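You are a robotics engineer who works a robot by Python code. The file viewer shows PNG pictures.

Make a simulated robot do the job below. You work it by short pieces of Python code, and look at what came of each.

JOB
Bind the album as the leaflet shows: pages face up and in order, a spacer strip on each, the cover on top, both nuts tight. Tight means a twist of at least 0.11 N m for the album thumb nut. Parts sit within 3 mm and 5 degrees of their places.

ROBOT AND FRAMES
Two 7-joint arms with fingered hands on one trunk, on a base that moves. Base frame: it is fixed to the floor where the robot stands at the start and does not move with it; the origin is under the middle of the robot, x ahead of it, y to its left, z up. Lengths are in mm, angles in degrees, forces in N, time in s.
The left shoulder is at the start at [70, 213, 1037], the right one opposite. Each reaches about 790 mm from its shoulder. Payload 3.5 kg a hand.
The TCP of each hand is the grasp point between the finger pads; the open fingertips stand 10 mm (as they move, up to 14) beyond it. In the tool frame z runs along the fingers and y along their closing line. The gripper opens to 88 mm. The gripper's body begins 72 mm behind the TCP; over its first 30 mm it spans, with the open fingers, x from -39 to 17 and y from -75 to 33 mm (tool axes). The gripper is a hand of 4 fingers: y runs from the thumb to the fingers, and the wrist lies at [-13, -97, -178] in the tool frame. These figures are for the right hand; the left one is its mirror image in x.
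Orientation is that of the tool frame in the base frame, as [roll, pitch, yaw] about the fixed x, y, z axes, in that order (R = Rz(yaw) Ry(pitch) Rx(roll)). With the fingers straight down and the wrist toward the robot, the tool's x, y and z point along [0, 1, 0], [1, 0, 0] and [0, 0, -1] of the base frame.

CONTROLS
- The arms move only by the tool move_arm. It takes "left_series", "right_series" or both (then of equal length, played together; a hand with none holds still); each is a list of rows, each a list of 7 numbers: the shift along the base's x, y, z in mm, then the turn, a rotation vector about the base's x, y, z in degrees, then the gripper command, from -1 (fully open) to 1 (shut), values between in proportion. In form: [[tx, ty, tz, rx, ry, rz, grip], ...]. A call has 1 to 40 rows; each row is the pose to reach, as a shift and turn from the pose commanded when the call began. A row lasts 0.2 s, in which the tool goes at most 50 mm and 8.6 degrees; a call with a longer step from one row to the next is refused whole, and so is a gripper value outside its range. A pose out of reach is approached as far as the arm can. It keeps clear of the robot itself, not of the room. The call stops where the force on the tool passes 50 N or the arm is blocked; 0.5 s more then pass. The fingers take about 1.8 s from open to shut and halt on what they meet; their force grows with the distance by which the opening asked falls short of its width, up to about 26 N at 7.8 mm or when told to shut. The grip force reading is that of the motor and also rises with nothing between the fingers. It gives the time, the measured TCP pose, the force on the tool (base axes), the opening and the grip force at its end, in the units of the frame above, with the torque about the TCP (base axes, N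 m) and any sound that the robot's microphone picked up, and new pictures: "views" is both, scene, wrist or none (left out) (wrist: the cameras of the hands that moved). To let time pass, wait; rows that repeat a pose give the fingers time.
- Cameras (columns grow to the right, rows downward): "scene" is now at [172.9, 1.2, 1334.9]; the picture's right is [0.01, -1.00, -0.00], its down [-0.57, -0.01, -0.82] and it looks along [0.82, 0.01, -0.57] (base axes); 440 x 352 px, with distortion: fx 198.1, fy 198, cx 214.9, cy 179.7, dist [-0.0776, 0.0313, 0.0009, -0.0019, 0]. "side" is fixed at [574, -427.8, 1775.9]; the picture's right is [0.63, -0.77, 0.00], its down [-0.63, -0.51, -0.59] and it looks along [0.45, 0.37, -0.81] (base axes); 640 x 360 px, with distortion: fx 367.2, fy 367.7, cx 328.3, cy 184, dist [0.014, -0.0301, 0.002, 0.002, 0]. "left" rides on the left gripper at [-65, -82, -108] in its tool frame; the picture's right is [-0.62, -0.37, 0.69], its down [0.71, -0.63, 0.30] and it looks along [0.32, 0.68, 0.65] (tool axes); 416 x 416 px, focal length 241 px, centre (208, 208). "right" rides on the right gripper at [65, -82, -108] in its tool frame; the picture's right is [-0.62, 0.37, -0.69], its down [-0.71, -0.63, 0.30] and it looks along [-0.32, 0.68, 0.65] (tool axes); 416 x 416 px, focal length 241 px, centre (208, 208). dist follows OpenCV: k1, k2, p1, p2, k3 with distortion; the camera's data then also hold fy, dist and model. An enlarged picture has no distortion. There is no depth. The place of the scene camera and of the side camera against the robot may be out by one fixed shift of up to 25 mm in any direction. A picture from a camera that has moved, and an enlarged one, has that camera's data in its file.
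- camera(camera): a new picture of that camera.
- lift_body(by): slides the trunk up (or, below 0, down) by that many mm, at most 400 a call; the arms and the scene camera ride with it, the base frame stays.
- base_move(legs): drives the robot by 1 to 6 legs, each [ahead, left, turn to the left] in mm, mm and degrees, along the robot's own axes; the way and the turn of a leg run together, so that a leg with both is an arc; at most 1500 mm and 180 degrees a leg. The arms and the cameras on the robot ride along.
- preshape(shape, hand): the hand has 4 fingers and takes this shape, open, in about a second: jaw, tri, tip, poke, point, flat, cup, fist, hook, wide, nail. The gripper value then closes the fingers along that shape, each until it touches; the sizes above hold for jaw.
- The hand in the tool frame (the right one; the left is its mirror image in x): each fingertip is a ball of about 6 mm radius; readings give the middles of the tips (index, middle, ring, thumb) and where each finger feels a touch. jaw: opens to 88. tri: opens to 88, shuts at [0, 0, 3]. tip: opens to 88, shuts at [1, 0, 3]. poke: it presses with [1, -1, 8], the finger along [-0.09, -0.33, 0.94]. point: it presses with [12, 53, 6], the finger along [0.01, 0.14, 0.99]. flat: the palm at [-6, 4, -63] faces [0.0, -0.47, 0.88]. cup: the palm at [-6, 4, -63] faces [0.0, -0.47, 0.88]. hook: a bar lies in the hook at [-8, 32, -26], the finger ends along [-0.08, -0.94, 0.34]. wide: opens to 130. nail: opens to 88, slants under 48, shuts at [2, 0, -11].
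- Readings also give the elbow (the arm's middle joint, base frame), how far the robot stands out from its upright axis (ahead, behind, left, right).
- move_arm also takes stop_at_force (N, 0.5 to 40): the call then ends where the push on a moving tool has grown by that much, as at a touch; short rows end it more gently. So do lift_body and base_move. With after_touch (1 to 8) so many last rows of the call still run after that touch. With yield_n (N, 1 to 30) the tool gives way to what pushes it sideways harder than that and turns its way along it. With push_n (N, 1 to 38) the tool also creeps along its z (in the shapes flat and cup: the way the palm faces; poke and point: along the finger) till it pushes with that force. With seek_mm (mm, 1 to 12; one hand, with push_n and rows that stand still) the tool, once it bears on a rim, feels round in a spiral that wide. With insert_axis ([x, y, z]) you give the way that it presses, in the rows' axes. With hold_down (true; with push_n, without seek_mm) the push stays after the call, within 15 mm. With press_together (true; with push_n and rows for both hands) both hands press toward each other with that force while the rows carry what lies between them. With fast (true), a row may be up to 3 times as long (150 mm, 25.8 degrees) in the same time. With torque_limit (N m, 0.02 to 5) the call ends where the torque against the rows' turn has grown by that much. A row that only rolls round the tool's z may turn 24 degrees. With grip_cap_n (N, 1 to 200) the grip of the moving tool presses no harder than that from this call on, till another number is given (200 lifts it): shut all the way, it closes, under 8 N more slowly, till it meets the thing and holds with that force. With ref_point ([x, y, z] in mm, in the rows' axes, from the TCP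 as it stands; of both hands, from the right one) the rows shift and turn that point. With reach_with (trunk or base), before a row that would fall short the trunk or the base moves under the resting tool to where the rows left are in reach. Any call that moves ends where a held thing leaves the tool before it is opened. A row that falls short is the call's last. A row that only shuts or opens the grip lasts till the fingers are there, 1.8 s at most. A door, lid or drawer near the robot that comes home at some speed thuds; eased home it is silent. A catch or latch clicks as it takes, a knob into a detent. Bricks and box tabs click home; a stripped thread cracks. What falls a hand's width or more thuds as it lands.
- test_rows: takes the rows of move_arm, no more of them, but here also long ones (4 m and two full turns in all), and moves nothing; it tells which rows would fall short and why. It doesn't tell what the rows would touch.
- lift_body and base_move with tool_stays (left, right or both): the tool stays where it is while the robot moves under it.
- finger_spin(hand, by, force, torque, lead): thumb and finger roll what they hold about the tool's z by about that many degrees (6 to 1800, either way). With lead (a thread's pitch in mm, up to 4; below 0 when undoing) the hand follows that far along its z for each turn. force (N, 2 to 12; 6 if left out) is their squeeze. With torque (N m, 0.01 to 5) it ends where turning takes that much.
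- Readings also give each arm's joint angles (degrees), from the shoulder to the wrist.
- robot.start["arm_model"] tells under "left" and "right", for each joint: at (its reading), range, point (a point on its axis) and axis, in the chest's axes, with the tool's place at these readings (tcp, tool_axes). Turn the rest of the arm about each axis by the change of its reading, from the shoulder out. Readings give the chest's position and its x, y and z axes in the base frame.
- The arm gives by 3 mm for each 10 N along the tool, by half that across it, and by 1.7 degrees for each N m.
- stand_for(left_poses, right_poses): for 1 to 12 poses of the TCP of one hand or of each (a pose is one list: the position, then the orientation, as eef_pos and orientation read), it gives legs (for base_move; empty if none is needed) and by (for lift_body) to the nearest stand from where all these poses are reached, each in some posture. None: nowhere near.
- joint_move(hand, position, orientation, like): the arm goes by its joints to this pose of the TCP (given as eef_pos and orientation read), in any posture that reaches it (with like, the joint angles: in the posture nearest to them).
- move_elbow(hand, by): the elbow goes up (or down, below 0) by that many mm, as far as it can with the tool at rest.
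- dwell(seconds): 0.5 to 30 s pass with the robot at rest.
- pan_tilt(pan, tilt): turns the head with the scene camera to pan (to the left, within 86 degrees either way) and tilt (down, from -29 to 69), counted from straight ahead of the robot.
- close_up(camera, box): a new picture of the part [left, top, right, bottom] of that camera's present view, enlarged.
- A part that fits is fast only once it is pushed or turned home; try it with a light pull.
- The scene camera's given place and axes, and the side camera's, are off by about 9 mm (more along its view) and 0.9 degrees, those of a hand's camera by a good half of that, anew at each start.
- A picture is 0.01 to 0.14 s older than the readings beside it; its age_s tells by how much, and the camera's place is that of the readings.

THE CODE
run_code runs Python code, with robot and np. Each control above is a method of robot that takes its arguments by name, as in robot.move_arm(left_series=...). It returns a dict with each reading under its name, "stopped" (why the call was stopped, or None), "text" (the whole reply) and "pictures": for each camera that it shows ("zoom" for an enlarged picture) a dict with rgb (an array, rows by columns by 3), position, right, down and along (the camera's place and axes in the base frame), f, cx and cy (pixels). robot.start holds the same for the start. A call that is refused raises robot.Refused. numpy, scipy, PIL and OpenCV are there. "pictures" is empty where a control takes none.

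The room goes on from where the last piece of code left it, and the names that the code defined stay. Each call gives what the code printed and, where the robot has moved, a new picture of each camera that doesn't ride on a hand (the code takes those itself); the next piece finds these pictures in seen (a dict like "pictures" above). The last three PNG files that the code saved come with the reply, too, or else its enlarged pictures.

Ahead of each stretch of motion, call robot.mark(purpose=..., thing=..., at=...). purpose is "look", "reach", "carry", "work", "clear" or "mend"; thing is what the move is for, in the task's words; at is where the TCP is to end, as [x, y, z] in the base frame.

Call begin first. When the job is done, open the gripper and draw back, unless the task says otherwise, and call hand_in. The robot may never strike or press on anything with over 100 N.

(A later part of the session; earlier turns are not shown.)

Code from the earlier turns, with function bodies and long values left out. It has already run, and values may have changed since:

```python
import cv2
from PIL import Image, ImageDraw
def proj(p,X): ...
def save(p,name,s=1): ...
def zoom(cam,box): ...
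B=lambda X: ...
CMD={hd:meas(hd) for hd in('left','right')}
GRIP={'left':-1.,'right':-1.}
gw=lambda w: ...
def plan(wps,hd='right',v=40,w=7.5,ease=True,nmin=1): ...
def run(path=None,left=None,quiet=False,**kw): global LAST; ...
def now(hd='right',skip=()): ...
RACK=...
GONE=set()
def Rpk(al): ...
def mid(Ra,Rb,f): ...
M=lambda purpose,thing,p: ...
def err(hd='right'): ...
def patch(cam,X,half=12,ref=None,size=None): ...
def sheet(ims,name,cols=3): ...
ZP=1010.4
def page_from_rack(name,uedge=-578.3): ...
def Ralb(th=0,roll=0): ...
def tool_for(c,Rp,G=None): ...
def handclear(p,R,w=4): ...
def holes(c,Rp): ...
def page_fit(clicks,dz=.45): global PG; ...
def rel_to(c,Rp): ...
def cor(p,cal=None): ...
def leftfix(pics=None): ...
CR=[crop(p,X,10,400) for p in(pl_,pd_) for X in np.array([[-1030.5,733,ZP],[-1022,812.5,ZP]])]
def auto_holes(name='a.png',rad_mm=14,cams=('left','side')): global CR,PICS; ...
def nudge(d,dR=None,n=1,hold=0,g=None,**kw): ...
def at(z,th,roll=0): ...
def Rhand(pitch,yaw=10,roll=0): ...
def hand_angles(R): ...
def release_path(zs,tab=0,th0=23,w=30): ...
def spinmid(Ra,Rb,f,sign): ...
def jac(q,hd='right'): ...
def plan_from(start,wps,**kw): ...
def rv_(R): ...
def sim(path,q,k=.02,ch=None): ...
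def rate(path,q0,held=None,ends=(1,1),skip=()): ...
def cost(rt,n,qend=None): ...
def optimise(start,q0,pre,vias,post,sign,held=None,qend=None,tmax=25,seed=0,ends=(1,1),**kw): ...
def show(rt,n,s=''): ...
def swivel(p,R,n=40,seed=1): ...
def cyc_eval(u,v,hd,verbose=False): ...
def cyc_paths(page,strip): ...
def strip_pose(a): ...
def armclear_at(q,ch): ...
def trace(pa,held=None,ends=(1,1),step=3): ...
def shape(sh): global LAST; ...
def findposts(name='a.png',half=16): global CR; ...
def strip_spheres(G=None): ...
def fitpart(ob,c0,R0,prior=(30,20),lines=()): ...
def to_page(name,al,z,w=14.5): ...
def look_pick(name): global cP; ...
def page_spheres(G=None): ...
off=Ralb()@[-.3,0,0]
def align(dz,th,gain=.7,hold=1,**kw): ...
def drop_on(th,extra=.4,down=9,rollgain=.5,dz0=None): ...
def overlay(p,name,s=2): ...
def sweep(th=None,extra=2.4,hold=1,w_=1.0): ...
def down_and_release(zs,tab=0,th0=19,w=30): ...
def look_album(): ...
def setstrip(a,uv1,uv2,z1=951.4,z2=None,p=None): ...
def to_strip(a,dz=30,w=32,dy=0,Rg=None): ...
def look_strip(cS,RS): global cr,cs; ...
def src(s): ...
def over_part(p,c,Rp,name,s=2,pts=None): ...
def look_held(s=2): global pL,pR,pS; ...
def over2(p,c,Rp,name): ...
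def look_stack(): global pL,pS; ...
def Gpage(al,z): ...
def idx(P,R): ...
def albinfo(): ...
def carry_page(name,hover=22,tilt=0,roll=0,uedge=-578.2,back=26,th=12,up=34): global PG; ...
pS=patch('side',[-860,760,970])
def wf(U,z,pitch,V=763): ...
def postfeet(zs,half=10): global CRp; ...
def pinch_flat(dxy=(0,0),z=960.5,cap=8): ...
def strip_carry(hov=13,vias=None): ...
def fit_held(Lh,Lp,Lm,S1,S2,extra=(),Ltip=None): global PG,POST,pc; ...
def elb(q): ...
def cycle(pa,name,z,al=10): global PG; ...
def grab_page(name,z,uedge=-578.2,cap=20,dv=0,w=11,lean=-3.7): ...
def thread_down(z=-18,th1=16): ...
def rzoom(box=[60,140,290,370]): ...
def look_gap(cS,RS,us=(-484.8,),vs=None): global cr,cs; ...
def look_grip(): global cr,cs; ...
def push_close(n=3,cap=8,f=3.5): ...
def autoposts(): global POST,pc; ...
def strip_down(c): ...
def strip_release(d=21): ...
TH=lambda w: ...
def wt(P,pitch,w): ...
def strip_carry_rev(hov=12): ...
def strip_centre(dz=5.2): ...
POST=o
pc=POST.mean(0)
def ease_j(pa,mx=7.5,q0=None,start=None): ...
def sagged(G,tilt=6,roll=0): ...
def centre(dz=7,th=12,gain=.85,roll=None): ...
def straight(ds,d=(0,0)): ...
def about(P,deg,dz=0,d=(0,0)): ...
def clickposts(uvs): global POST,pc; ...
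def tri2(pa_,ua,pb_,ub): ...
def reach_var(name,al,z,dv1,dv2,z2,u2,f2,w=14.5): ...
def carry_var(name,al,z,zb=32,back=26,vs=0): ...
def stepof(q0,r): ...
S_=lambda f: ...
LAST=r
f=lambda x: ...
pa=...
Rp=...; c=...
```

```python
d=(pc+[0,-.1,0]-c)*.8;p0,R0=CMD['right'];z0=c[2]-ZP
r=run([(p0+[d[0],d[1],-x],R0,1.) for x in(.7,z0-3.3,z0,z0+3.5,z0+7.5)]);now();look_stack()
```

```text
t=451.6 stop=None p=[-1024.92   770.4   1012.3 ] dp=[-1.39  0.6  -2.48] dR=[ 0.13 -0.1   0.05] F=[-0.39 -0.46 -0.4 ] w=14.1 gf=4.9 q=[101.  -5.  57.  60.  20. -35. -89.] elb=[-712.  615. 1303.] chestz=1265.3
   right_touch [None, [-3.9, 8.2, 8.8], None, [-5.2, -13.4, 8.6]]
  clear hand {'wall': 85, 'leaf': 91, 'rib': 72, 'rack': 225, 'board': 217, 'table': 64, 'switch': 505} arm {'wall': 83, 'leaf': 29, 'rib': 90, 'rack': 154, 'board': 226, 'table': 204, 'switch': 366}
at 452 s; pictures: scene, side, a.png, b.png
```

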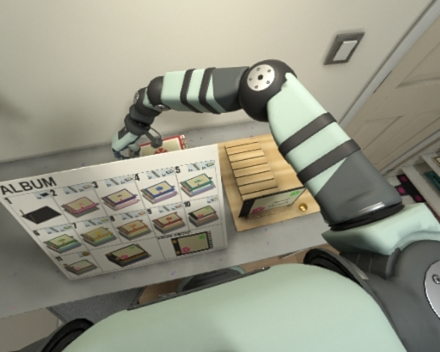

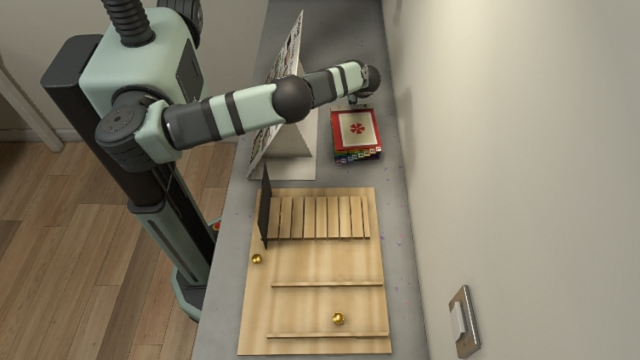

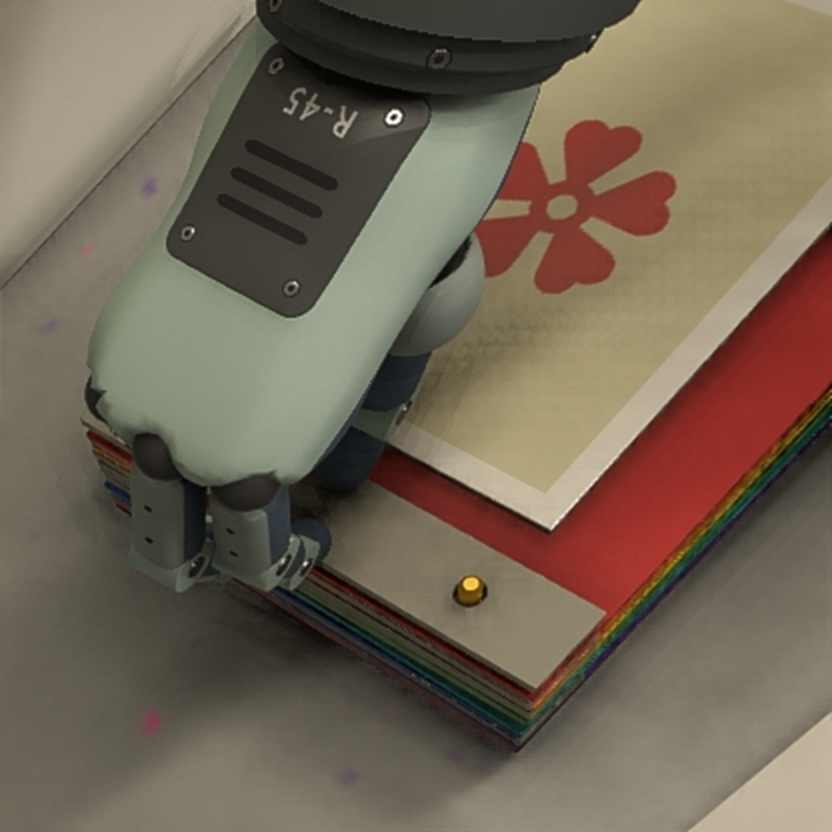

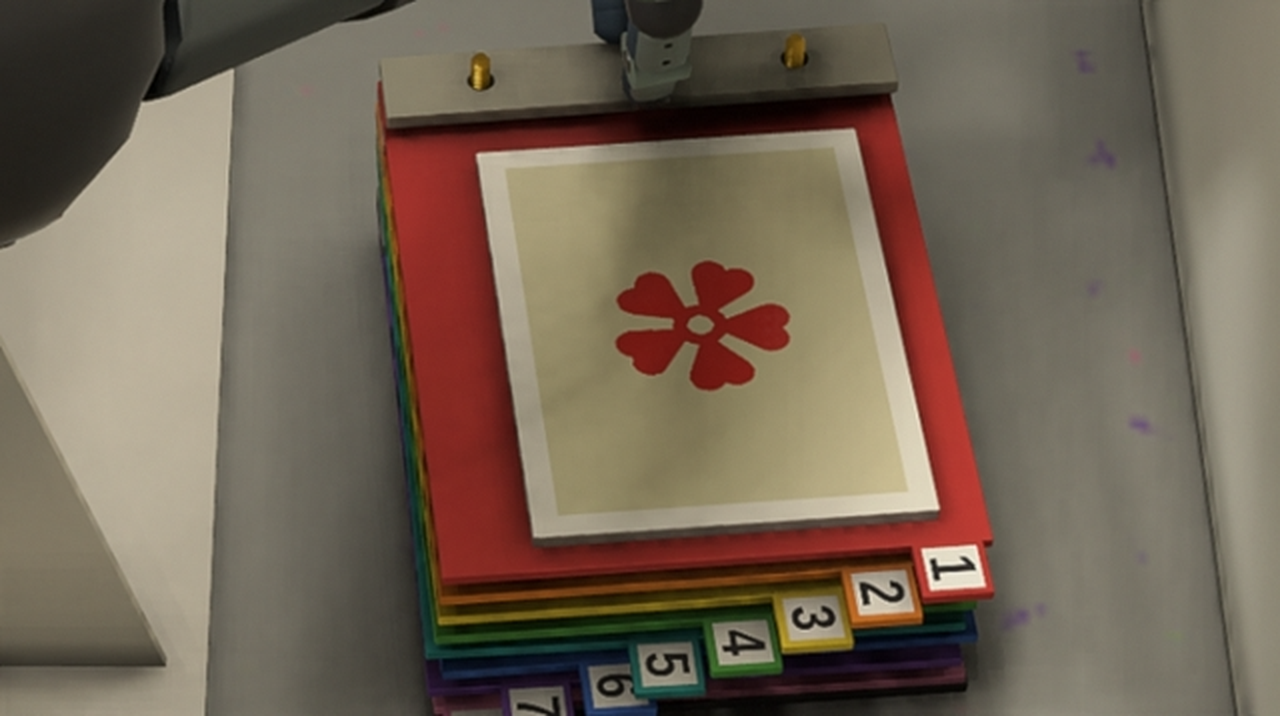

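```python
M('clear','spacer strip',CMD['right'][0]);r=run([CMD['right']+(gw(29),)]);look_stack()
cP=patch('side',[-590,550,1015]);q=cor(cP)
im=cv2.resize(np.array(cP['rgb']).copy(),None,fx=2,fy=2,interpolation=cv2.INTER_CUBIC)
for X in([-579,RACK['cover'],1077.2],[-579,RACK['cover'],947.6]):
    uv=proj(q,B(X))[0]*2+.5;cv2.drawMarker(im,(int(uv[0]),int(uv[1])),(255,255,255),cv2.MARKER_CROSS,14,1);print(X,uv.round())
Image.fromarray(im).save('c.png')
q0=LAST['right_joint angles']
for al,dv2,z2 in [(10,8,1115),(10,40,1115),(10,70,1105),(16,8,1115),(16,50,1105),(4,8,1115)]:
    pa=reach_var('cover',al,1011,10+dv2*.4,dv2,z2,-555,.85);r1=rate(pa,q0)
    s,pc_=carry_var('cover',al,1011);pg_=plan_from(pa[-1][:2],[s],v=13);r2=rate(pg_,r1['Q'][-1],ends=(0,0),skip=tuple(RACK));r3=rate(pc_,r2['Q'][-1],ends=(8,0),skip=('cover',))
    print(al,dv2,z2);show(r1,len(pa),'  reach');show(r2,len(pg_),'  grab');show(r3,len(pc_),'  carry')
```

```text
t=452.6 stop=None p=[-1025.06   770.39  1012.5 ] dp=[-1.53  0.59 -2.28] dR=[ 0.04 -0.21 -0.04] F=[-0.02  0.28  0.  ] w=29.2 gf=0.0 q=[101.  -5.  57.  60.  20. -35. -89.] elb=[-712.  615. 1303.] chestz=1265.3
   left_mean force [-0.14, 0.07, 0.06]
   right_mean force [-0.05, -0.1, -0.3]
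[-579, 537.9, 1077.2] [520. 248.]
[-579, 537.9, 947.6] [623. 566.]
10 8 1115
  reach 20 rows; margin 17.0 err 0 step 11 {'wall': 71, 'leaf': 66, 'rib': 84, 'rack': 21, 'board': 37, 'table': 62, 'switch': 210} end q [116. 128.  42. 107.  33. -53. -64.]
  grab 6 rows; margin 17.0 err 0 step 2 {'wall': 326, 'leaf': 198, 'rib': 197, 'rack': 999, 'board': 18, 'table': 42, 'switch': 342} end q [116. 130.  37. 117.  27. -45. -62.]
  carry 23 rows; margin 9.0 err 0 step 10 {'wall': 16, 'leaf': 126, 'rib': 111, 'rack': 999, 'board': 87, 'table': 91, 'switch': 156} end q [ 93.  25.  82.  71.  59. -39.  45.]
10 40 1115
  reach 20 rows; margin 18.0 err 0 step 11 {'wall': 71, 'leaf': 66, 'rib': 91, 'rack': 21, 'board': 37, 'table': 61, 'switch': 199} end q [113. 127.  41. 108.  28. -54. -61.]
  grab 6 rows; margin 19.0 err 0 step 2 {'wall': 326, 'leaf': 198, 'rib': 197, 'rack': 999, 'board': 18, 'table': 42, 'switch': 342} end q [113. 128.  36. 117.  22. -45. -60.]
  carry 23 rows; margin 6.0 err 0 step 10 {'wall': 16, 'leaf': 125, 'rib': 111, 'rack': 999, 'board': 87, 'table': 91, 'switch': 156} end q [ 92.  25.  84.  70.  61. -38.  43.]
10 70 1105
  reach 20 rows; margin 19.0 err 0 step 11 {'wall': 71, 'leaf': 66, 'rib': 91, 'rack': 21, 'board': 38, 'table': 62, 'switch': 188} end q [109. 124.  41. 108.  21. -55. -58.]
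  grab 6 rows; margin 22.0 err 0 step 2 {'wall': 326, 'leaf': 198, 'rib': 197, 'rack': 999, 'board': 18, 'table': 42, 'switch': 342} end q [109. 125.  35. 117.  15. -46. -58.]
  carry 23 rows; margin 2.0 err 0 step 10 {'wall': 16, 'leaf': 125, 'rib': 111, 'rack': 999, 'board': 87, 'table': 91, 'switch': 156} end q [ 91.  24.  87.  69.  64. -36.  41.]
16 8 1115
  reach 20 rows; margin 15.0 err 0 step 11 {'wall': 73, 'leaf': 66, 'rib': 84, 'rack': 21, 'board': 37, 'table': 62, 'switch': 216} end q [117. 131.  47. 110.  41. -47. -68.]
  grab 6 rows; margin 14.0 err 0 step 2 {'wall': 326, 'leaf': 198, 'rib': 196, 'rack': 999, 'board': 18, 'table': 43, 'switch': 341} end q [116. 133.  42. 120.  34. -39. -65.]
  carry 23 rows; margin 2.0 err 0 step 12 {'wall': 6, 'leaf': 118, 'rib': 112, 'rack': 999, 'board': 87, 'table': 91, 'switch': 149} end q [ 93.  18.  81.  58.  68. -46.  31.]
16 50 1105
  reach 20 rows; margin 17.0 err 0 step 11 {'wall': 73, 'leaf': 65, 'rib': 90, 'rack': 21, 'board': 38, 'table': 63, 'switch': 201} end q [113. 129.  47. 111.  35. -48. -66.]
  grab 6 rows; margin 17.0 err 0 step 2 {'wall': 326, 'leaf': 198, 'rib': 196, 'rack': 999, 'board': 18, 'table': 43, 'switch': 341} end q [112. 130.  41. 120.  28. -40. -63.]
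  carry 23 rows; margin 1.0 err 0 step 12 {'wall': 6, 'leaf': 117, 'rib': 112, 'rack': 999, 'board': 87, 'table': 91, 'switch': 149} end q [ 93.  18.  82.  58.  68. -45.  31.]
4 8 1115
  reach 20 rows; margin 18.0 err 0 step 11 {'wall': 70, 'leaf': 66, 'rib': 85, 'rack': 19, 'board': 26, 'table': 49, 'switch': 203} end q [116. 127.  36. 105.  24. -59. -58.]
  grab 6 rows; margin 19.0 err 0 step 2 {'wall': 327, 'leaf': 198, 'rib': 197, 'rack': 999, 'board': 7, 'table': 29, 'switch': 344} end q [116. 128.  31. 114.  19. -50. -57.]
  carry 23 rows; margin 14.0 err 0 step 9 {'wall': 27, 'leaf': 124, 'rib': 110, 'rack': 999, 'board': 88, 'table': 91, 'switch': 165} end q [ 93.  30.  82.  80.  52. -32.  54.]
at 453 s; pictures: scene, side, a.png, b.png, c.png
```

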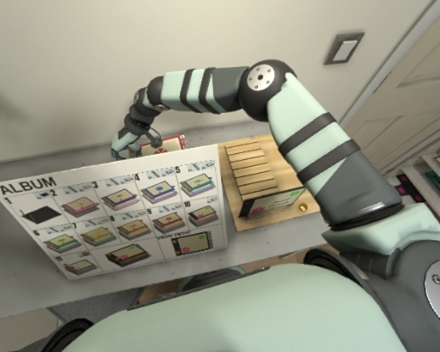

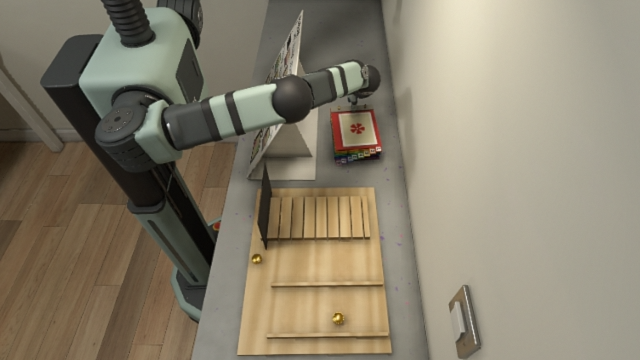

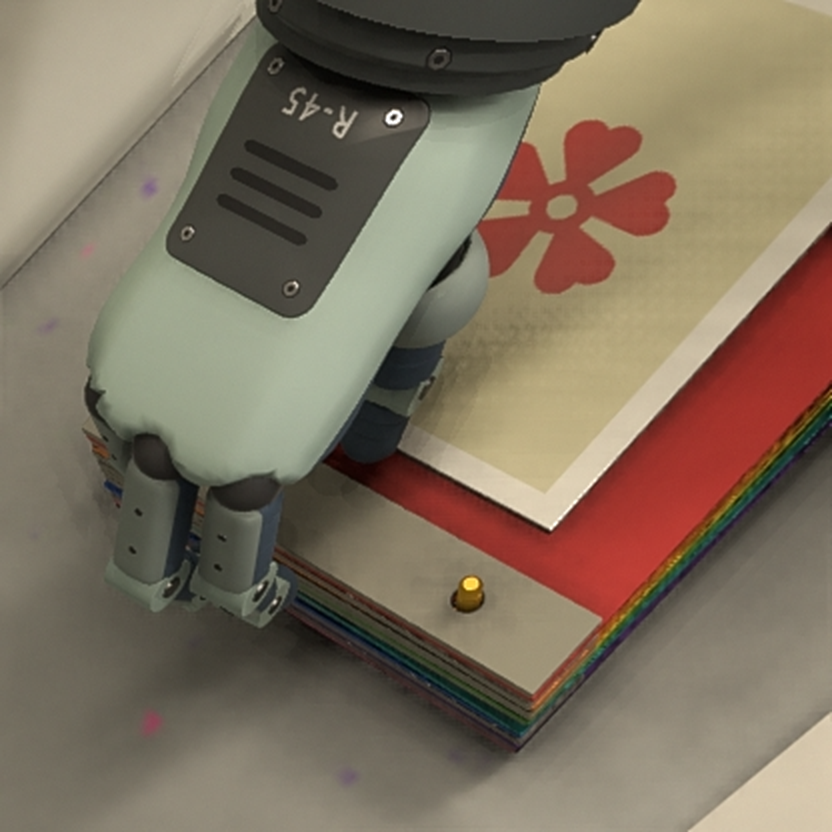

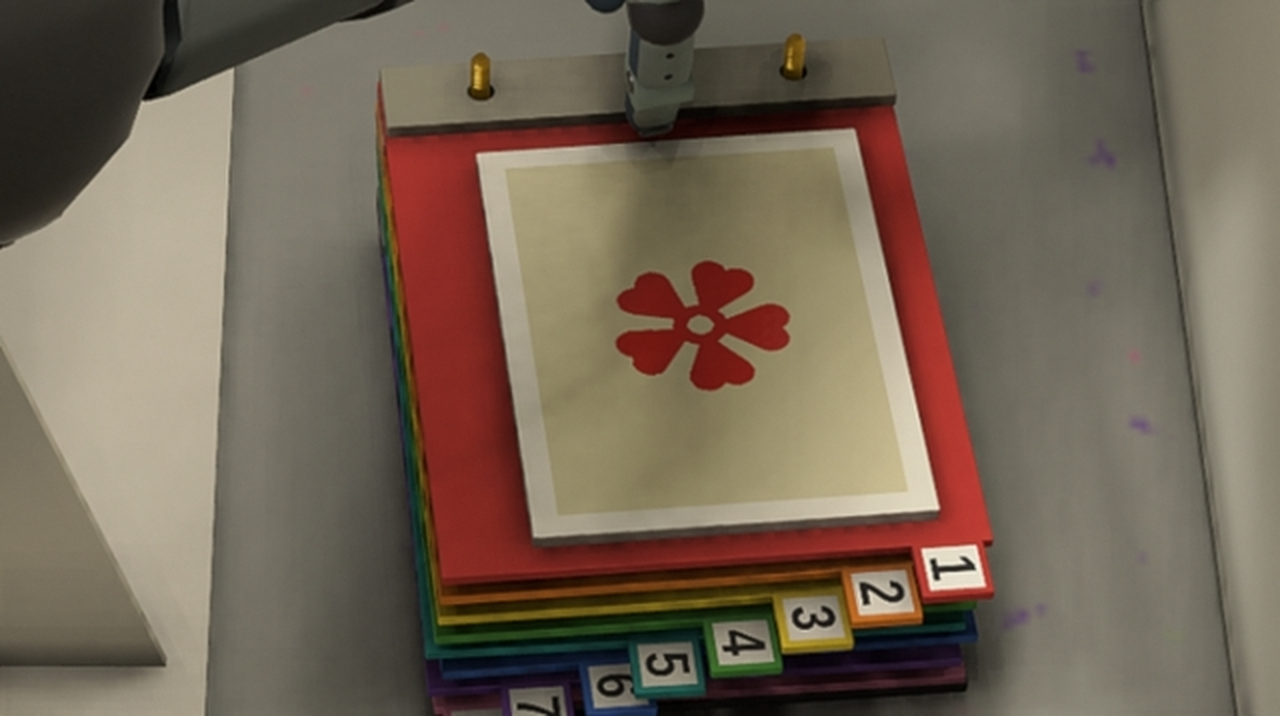

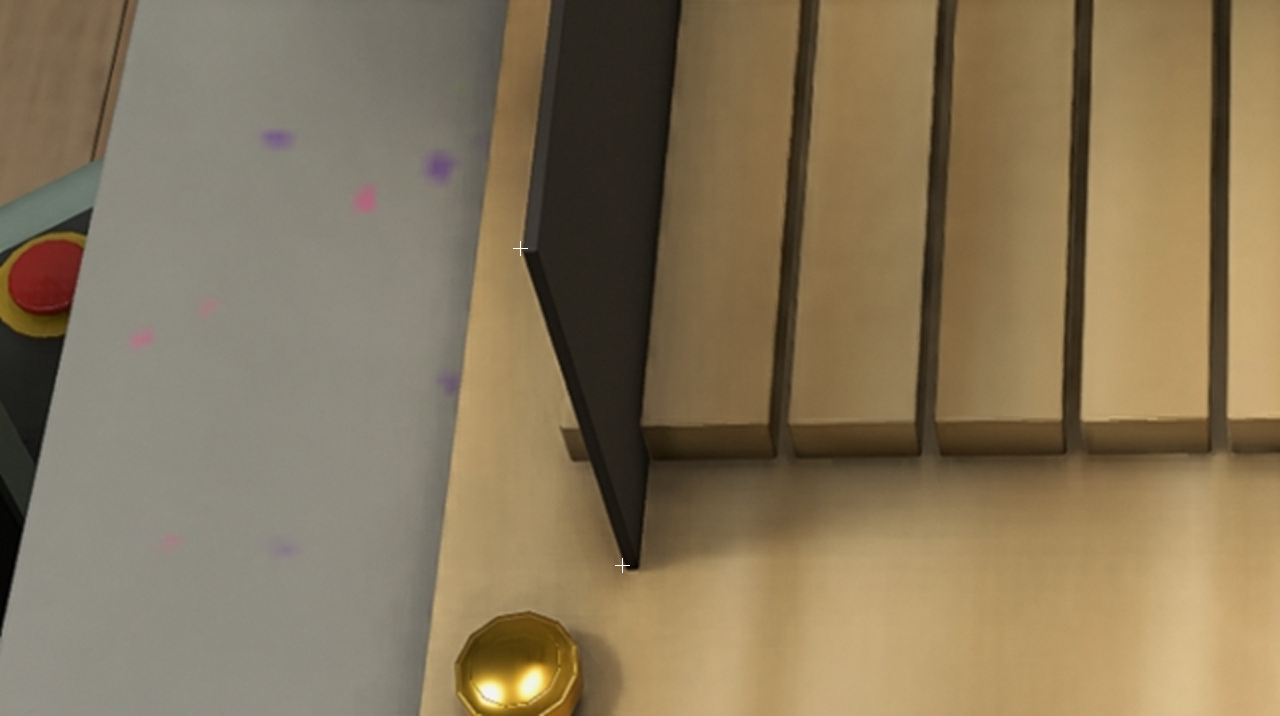

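```python
RACK['cover']=539.9
pa=reach_var('cover',8,1012,13,8,1112,-557,.85);pa=[(p+[0,1.0*(i>len(pa)-5),0],R,g) for i,(p,R,g) in enumerate(pa)];pb=ease_j(pa,8);trace(pb)
```

```text
steps [3, 5, 8, 9, 8, 10, 11, 11, 11, 10, 10, 10, 9, 8, 6, 4, 4, 6, 7, 5]
 23 rows; margin 18.0 err 0 step 8 {'wall': 71, 'leaf': 65, 'rib': 85, 'rack': 18, 'board': 35, 'table': 58, 'switch': 206} end q [116. 127.  40. 106.  30. -55. -61.]
    [-1021.   770.  1037.] [103.  -4.  58.  61.  20. -37. -87.]
    [-928.  772. 1111.] [112.  16.  61.  78.  21. -40. -83.]
    [-830.  750. 1128.] [112.  39.  62.  93.  19. -40. -77.]
    [-745.  699. 1134.] [114.  63.  60. 107.  19. -41. -72.]
    [-671.  645. 1134.] [117.  86.  57. 116.  24. -45. -68.]
    [-608.  585. 1127.] [116. 110.  61. 120.  35. -50. -65.]
    [-548.  544. 1106.] [111. 126.  62. 116.  38. -56. -59.]
    [-532.  540. 1032.] [115. 128.  45. 108.  32. -55. -60.]
  test: every row is in reach
at 453 s; pictures: scene, side
```

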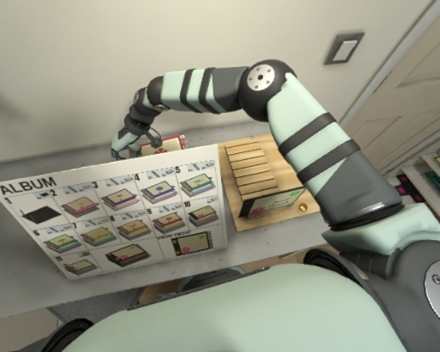

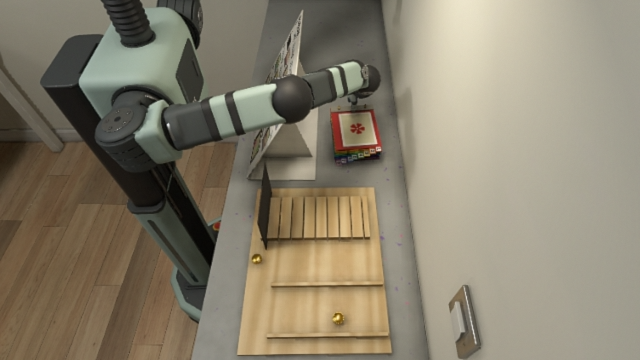

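```python
p0,R0=CMD['right'];v=539.9;Rp_=Rpk(8);g0=GRIP['right'];g=gw(14.5);z=1012
pa=plan([(np.r_[p0[:2]+[4,0],1048],R0,g0),([-905,772,1118],mid(R0,Rp_,.1),g),([-700,685,1132],mid(R0,Rp_,.45),g),([-555,v+48,1108],mid(R0,Rp_,.85),g),([-518,v+3,z+48],Rp_,g),([-534,v,z+3],Rp_,g)],v=44,w=8)
pb=ease_j(pa,8);res=rate(pb,LAST['right_joint angles']);show(res,len(pb));assert res['cl']['rack']>22 and res['err']<2
M('reach','cover',[-591,540,1012]);r=run(pb,grip_cap_n=20);look_pick('cover');autoposts();albinfo();cR=zoom('right',[60,140,290,370]);save(cR,'a.png',2)
```

```text
steps [3, 5, 8, 9, 8, 10, 11, 11, 10, 9, 8, 8, 7, 7, 6, 6, 6, 6, 7, 5]
 22 rows; margin 19.0 err 0 step 8 {'wall': 71, 'leaf': 64, 'rib': 90, 'rack': 26, 'board': 34, 'table': 57, 'switch': 192} end q [111. 124.  39. 106.  21. -56. -57.]
t=458.1 stop=None p=[-534.04  540.25 1013.3 ] dp=[-0.04  0.35 -1.7 ] dR=[0.21 0.   0.02] F=[-0.16  0.27  0.2 ] w=13.5 gf=0.0 q=[106. 121.  38. 107.  10. -57. -53.] elb=[-386.  213. 1208.] chestz=1266.0
 posts moved [[0.2, 0.6, 0.0], [-0.1, 0.5, 0.0]] d 80.1
yaw 4.6 shift [-32.55   0.88] 32.6 [[-1019.24   729.92  1010.4 ]
 [-1025.61   809.76  1010.4 ]]
at 458 s; pictures: scene, side, b.png, a.png
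```

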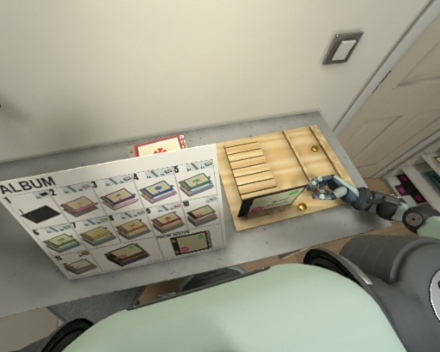

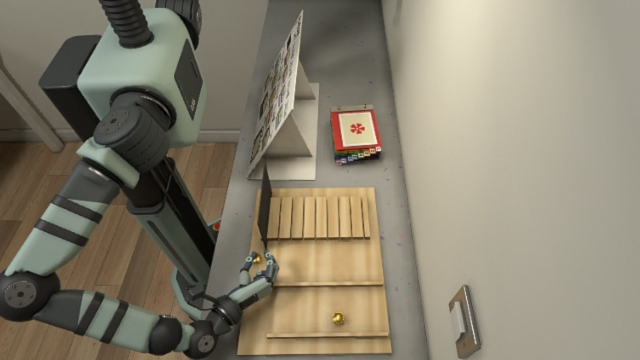

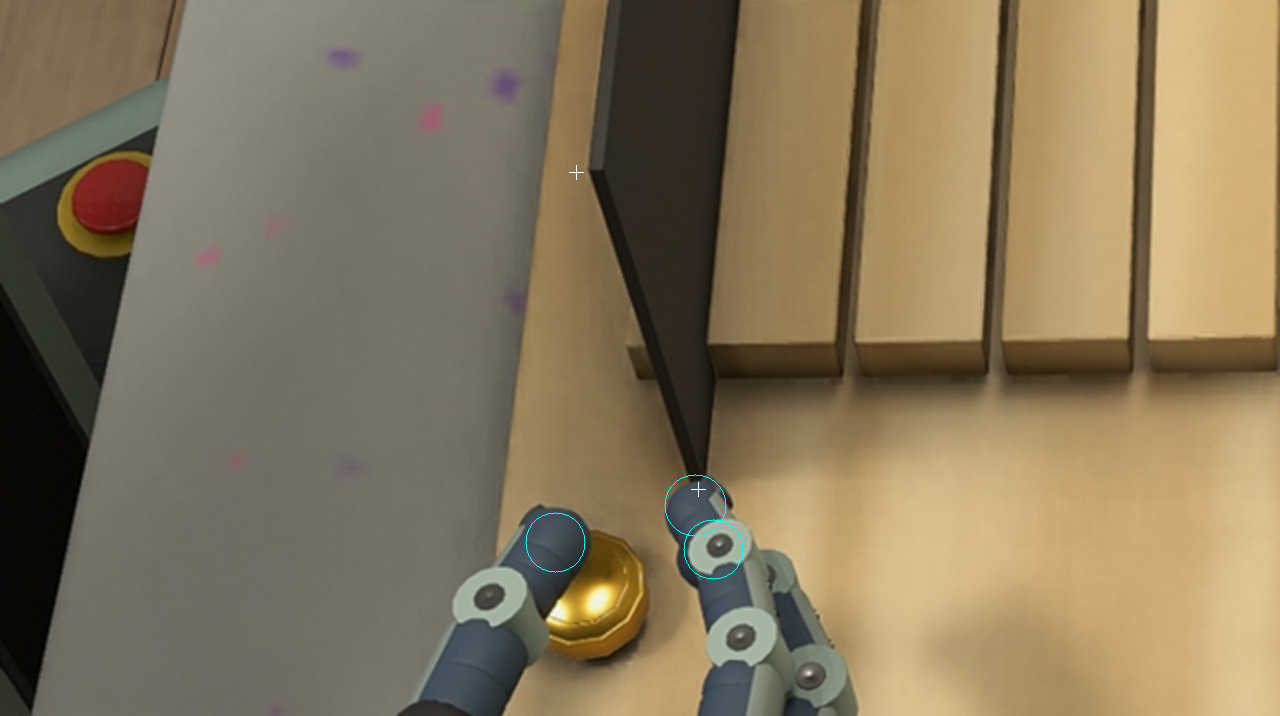

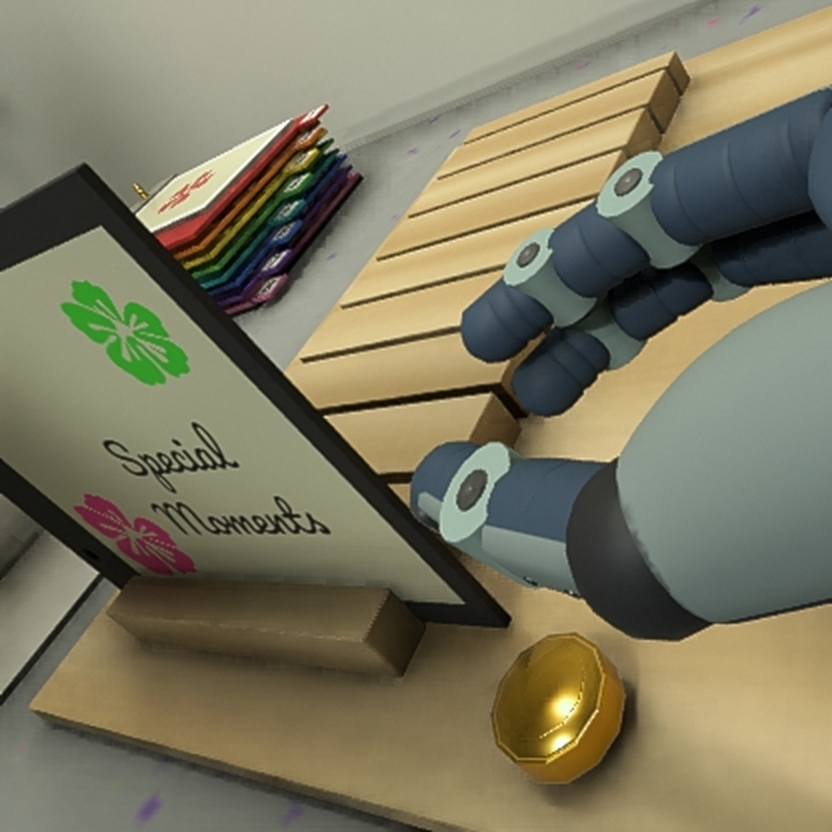

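```python
r=grab_page('cover',1012,uedge=-580.5,lean=0,w=11,dv=-.2);look_pick('cover');cR=zoom('right',[60,140,290,370]);save(cR,'a.png',2)
```

```text
t=460.2 stop=None p=[-590.4   539.55 1010.4 ] dp=[ 0.56 -0.2  -3.3 ] dR=[0.21 0.   0.12] F=[-0.01  0.14  0.  ] w=11.0 gf=0.1 q=[108. 123.  32. 116.   9. -47. -56.] elb=[-394.  205. 1200.] chestz=1266.8
t=461.5 stop=None p=[-590.49  539.76 1010.3 ] dp=[ 0.47  0.   -3.4 ] dR=[0.11 0.   0.01] F=[-0.87 -0.57  0.1 ] w=0.3 gf=20.0 q=[108. 123.  32. 116.   9. -46. -56.] elb=[-394.  205. 1200.] chestz=1266.8
   left_mean force [-0.08, -0.17, -0.09]
   right_mean force [0.21, -0.24, 0.1]
   right_touch [[9.8, -0.6, 3.1], [-9.5, 0.6, 1.8], None, [1.4, -3.1, 1.6]]
[[10.9, 2.8, 2.8], [-9.2, 4.7, 1.9], [-20.1, -6.0, -50.5], [-0.2, -6.7, 2.2]]
at 462 s; pictures: scene, side, b.png, a.png
```

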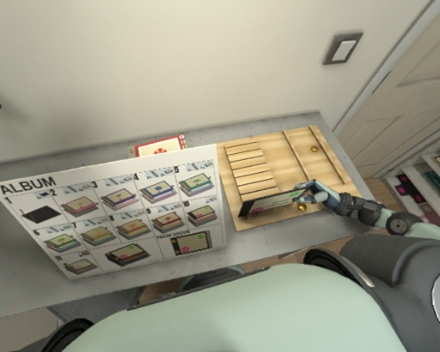

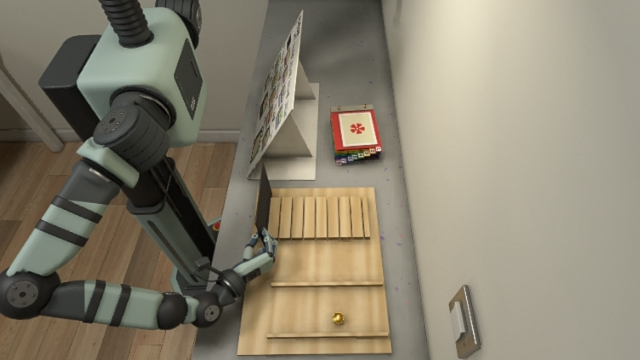

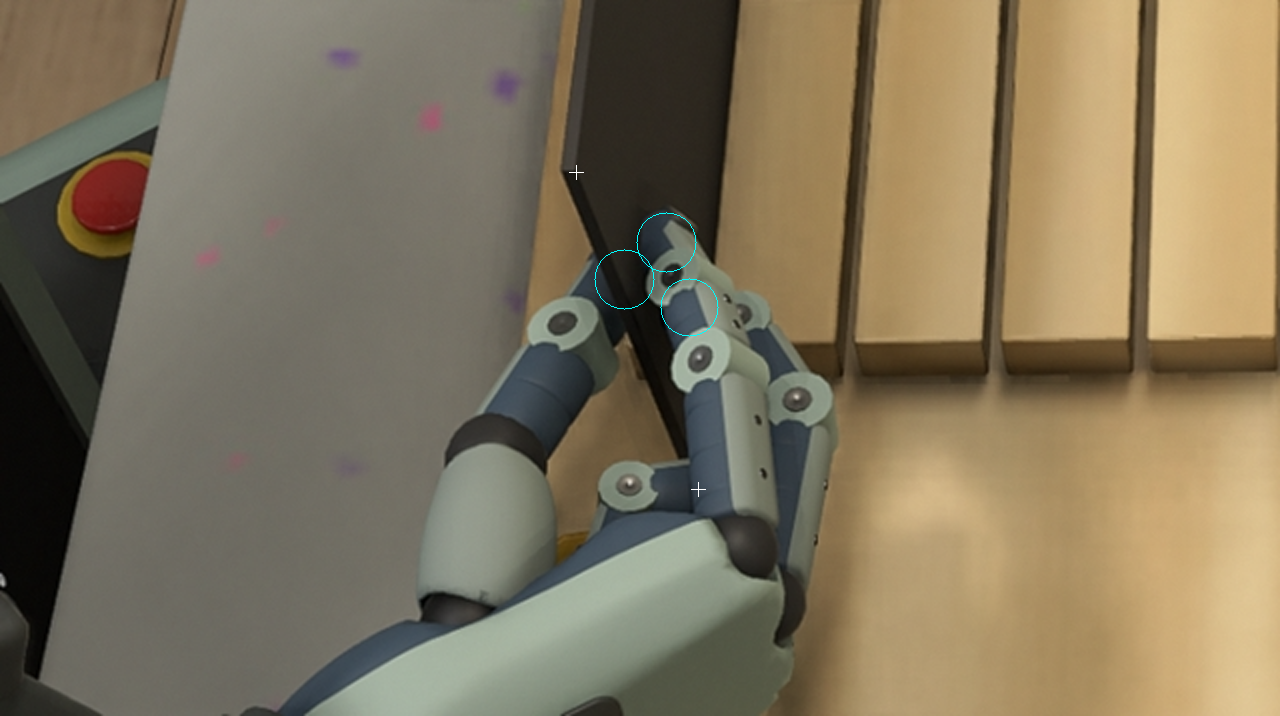

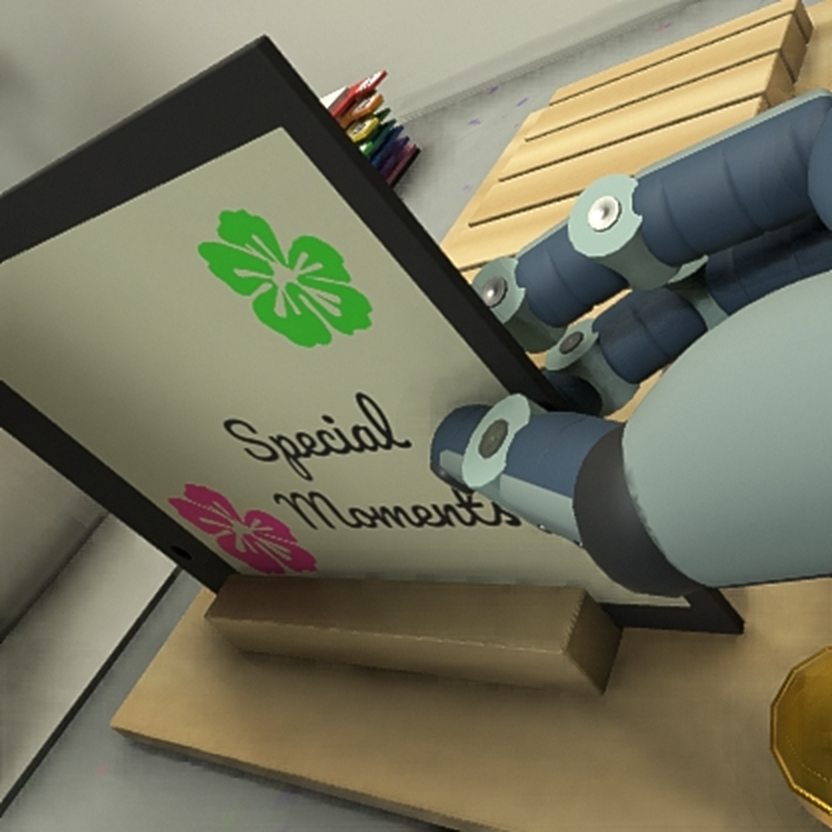

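```python
YAWG=1.5
G0=page_from_rack('cover',-578.5);GONE.add('cover');PG=sagged(G0,1.5,0);p0,R0=CMD['right']
h1=tool_for(pc+[150,-8,118],Ralb(10));end=tool_for(pc+[0,0,24],Ralb(11))
pa=plan([(p0+[1,0,6],R0),(p0+[6,0,18],R0),(p0+[14,2,36],R0)],v=13,ease=False)
pb=plan_from(pa[-1][:2],[(p0+[24,16,78],R0),(p0+[16,70,118],mid(R0,h1[1],.12)),([-630,700,1152],mid(R0,h1[1],.55)),h1,tool_for(pc+[50,0,68],Ralb(10.5)),end],v=42,w=7.8)
pa=ease_j(pa+pb,8);trace(pa,page_spheres(),ends=(4,0))
```

```text
steps [5, 4, 4, 6, 9, 12, 9, 8, 8, 7, 7, 7, 8, 8, 8, 8, 6, 5, 5, 4, 3, 2]
 23 rows; margin 17.0 err 0 step 8 {'wall': 22, 'leaf': 57, 'rib': 34, 'rack': 999, 'board': 63, 'table': 88, 'switch': 155} end q [ 92.  28.  81.  76.  52. -36.  50.]
    [-588.  540. 1026.] [105. 123.  37. 118.  10. -47. -53.]
    [-571.  546. 1069.] [100. 125.  50. 121.  12. -48. -47.]
    [-575.  609. 1131.] [101. 117.  67. 123.  20. -39. -24.]
    [-601.  665. 1147.] [103. 100.  78. 119.  36. -32.  -1.]
    [-640.  711. 1152.] [106.  80.  81. 108.  51. -34.  18.]
    [-690.  757. 1153.] [107.  57.  79.  88.  63. -45.  30.]
    [-774.  776. 1137.] [103.  41.  79.  78.  63. -48.  41.]
    [-868.  779. 1072.] [ 93.  30.  82.  77.  53. -37.  50.]
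  test: every row is in reach
at 462 s; pictures: scene, side
```

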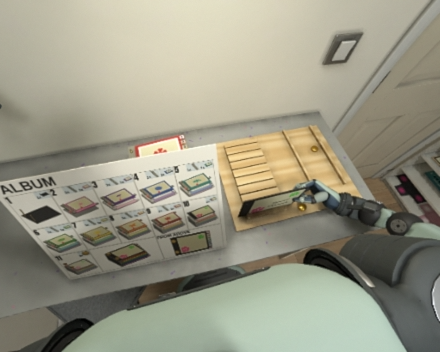

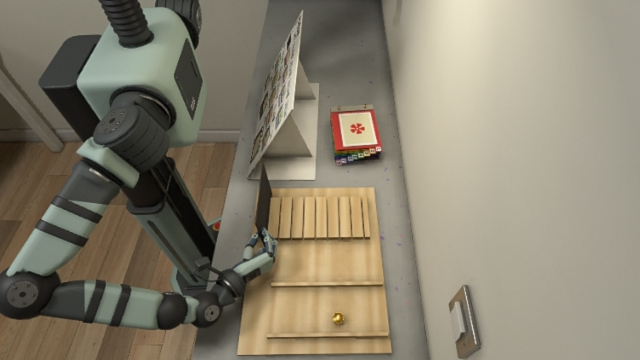

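```python
M('carry','cover',pa[-1][0]-[0,0,28]);r=run(pa);now();cl=auto_holes(rad_mm=20);print(cl);look_stack()
def bright(name,g=.55):
    im=np.array(Image.open(name)).astype(float);Image.fromarray((255*(im/255)**g).astype(np.uint8)).save(name)
sheet([c_[0] for c_ in CR],'c.png',2);bright('c.png')
```

```text
t=466.6 stop=None p=[-878.28  780.96 1059.4 ] dp=[-0.02  1.92 -2.36] dR=[-0.03 -0.06  0.01] F=[-0.6  -0.41 -0.1 ] w=0.3 gf=19.9 q=[ 93.  29.  79.  78.  49. -36.  52.] elb=[-546.  607. 1278.] chestz=1267.7
   right_touch [[6.6, -0.8, 3.2], [-9.1, -0.2, 3.2], None, [-1.2, -2.9, 1.5]]
  clear hand {'wall': 25, 'leaf': 146, 'rib': 110, 'rack': 999, 'board': 85, 'table': 91, 'switch': 309} arm {'wall': 68, 'leaf': 129, 'rib': 148, 'rack': 999, 'board': 180, 'table': 205, 'switch': 250}
 scores [13.0, 10.3, 9.4, 6.6]
[(222.0, 205.0), (210.0, 200.0), (261.0, 399.0), (188.0, 198.0)]
at 467 s; pictures: scene, side, a.png, b.png, c.png
```

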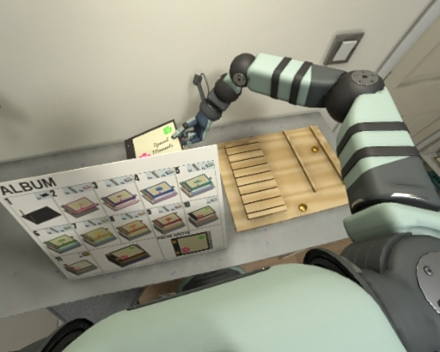

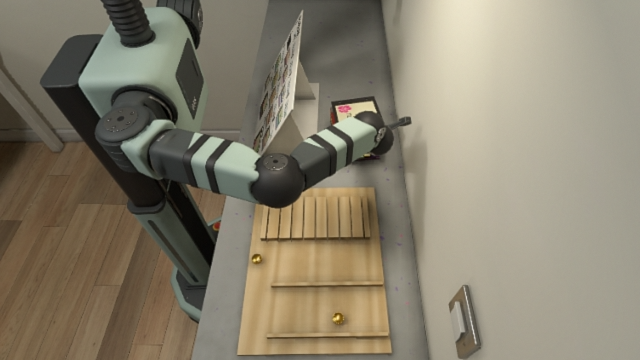

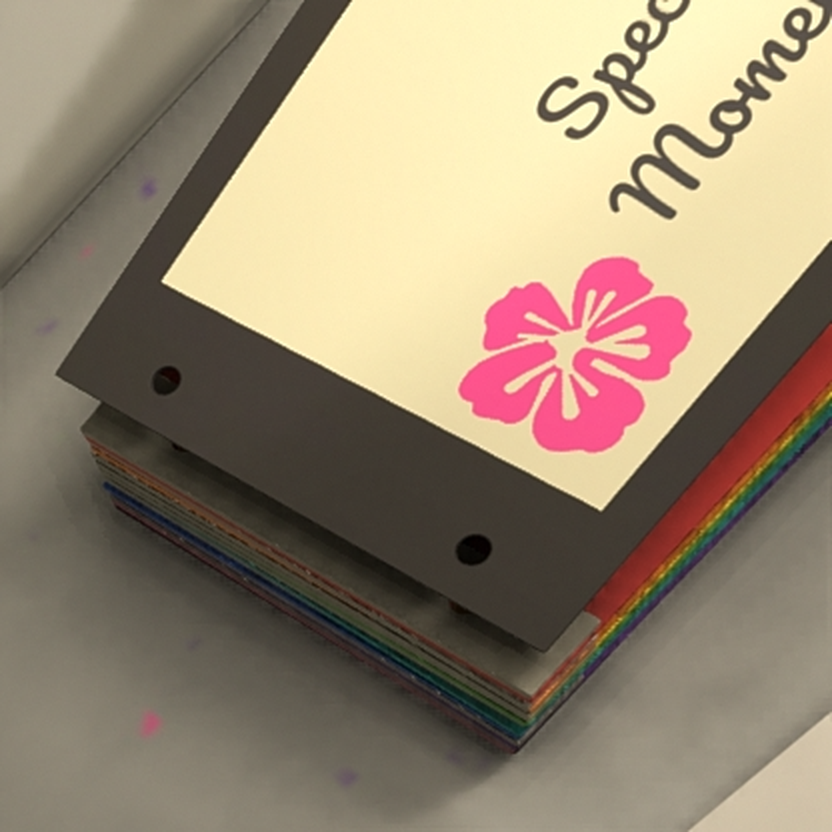

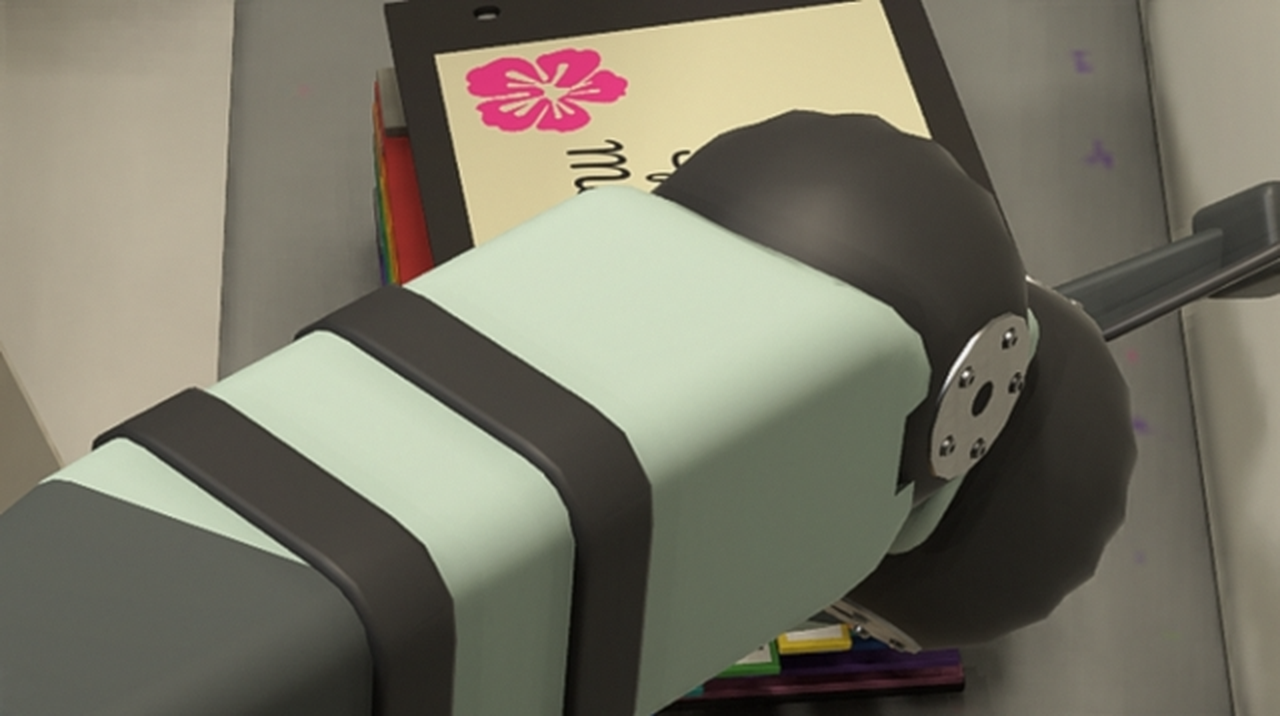

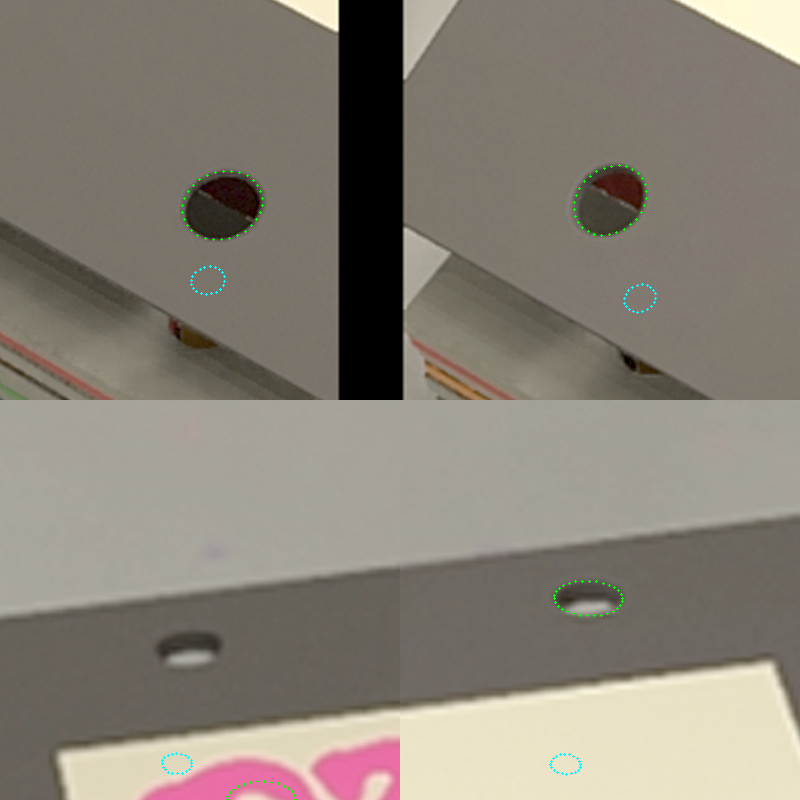

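```python
cl[2]=(188.5,249);c,Rp=page_fit(cl)
w=rel_to(pc+off+[0,0,6],Ralb(10,.5));print({k:round(v) for k,v in handclear(w[0]+err(),w[1]).items()},hand_angles(w[1]))
```

```text
d=80.2 roll 3.8 tilt 11.7 yaw 0.5 holes-posts [[2.2, 1.1, 16.5], [0.5, 0.9, 21.7]] moved in grip [ 1.3 -0.8 -2.4] tcp in page [146.3  -2.4   0.5]
{'wall': 19, 'leaf': 159, 'rib': 105, 'rack': 999, 'board': 68, 'table': 71, 'switch': 304} (np.float64(7.446649899411528), np.float64(5.966462951819156), np.float64(-4.02008632985017))
at 467 s; pictures: none, as the robot has not moved
```

```python
r=centre(6,11,gain=1.0,roll=.8);now();cl=auto_holes(rad_mm=12);bright('a.png');print(cl)
```

```text
shift [ -1.22  -2.09 -14.65] turn [-2.95  0.42 -1.04] rack 999 wall 19
t=468.5 stop=None p=[-879.93  777.77 1045.3 ] dp=[-0.45  0.81 -1.82] dR=[-0.13  0.07  0.01] F=[ 0.35  0.1  -0.8 ] w=0.3 gf=19.8 q=[ 91.  28.  79.  76.  49. -38.  53.] elb=[-549.  606. 1264.] chestz=1267.6
   right_touch [[6.6, -1.8, 2.8], [-7.2, 1.5, 3.5], None, [-1.5, -1.4, 2.2]]
  clear hand {'wall': 23, 'leaf': 152, 'rib': 102, 'rack': 999, 'board': 73, 'table': 76, 'switch': 307} arm {'wall': 67, 'leaf': 128, 'rib': 143, 'rack': 999, 'board': 164, 'table': 189, 'switch': 250}
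 scores [11.7, 3.2, 4.4, 4.6]
[(113.0, 152.0), (117.0, 64.0), (283.0, 180.0), (287.0, 43.0)]
at 469 s; pictures: scene, side, a.png
```

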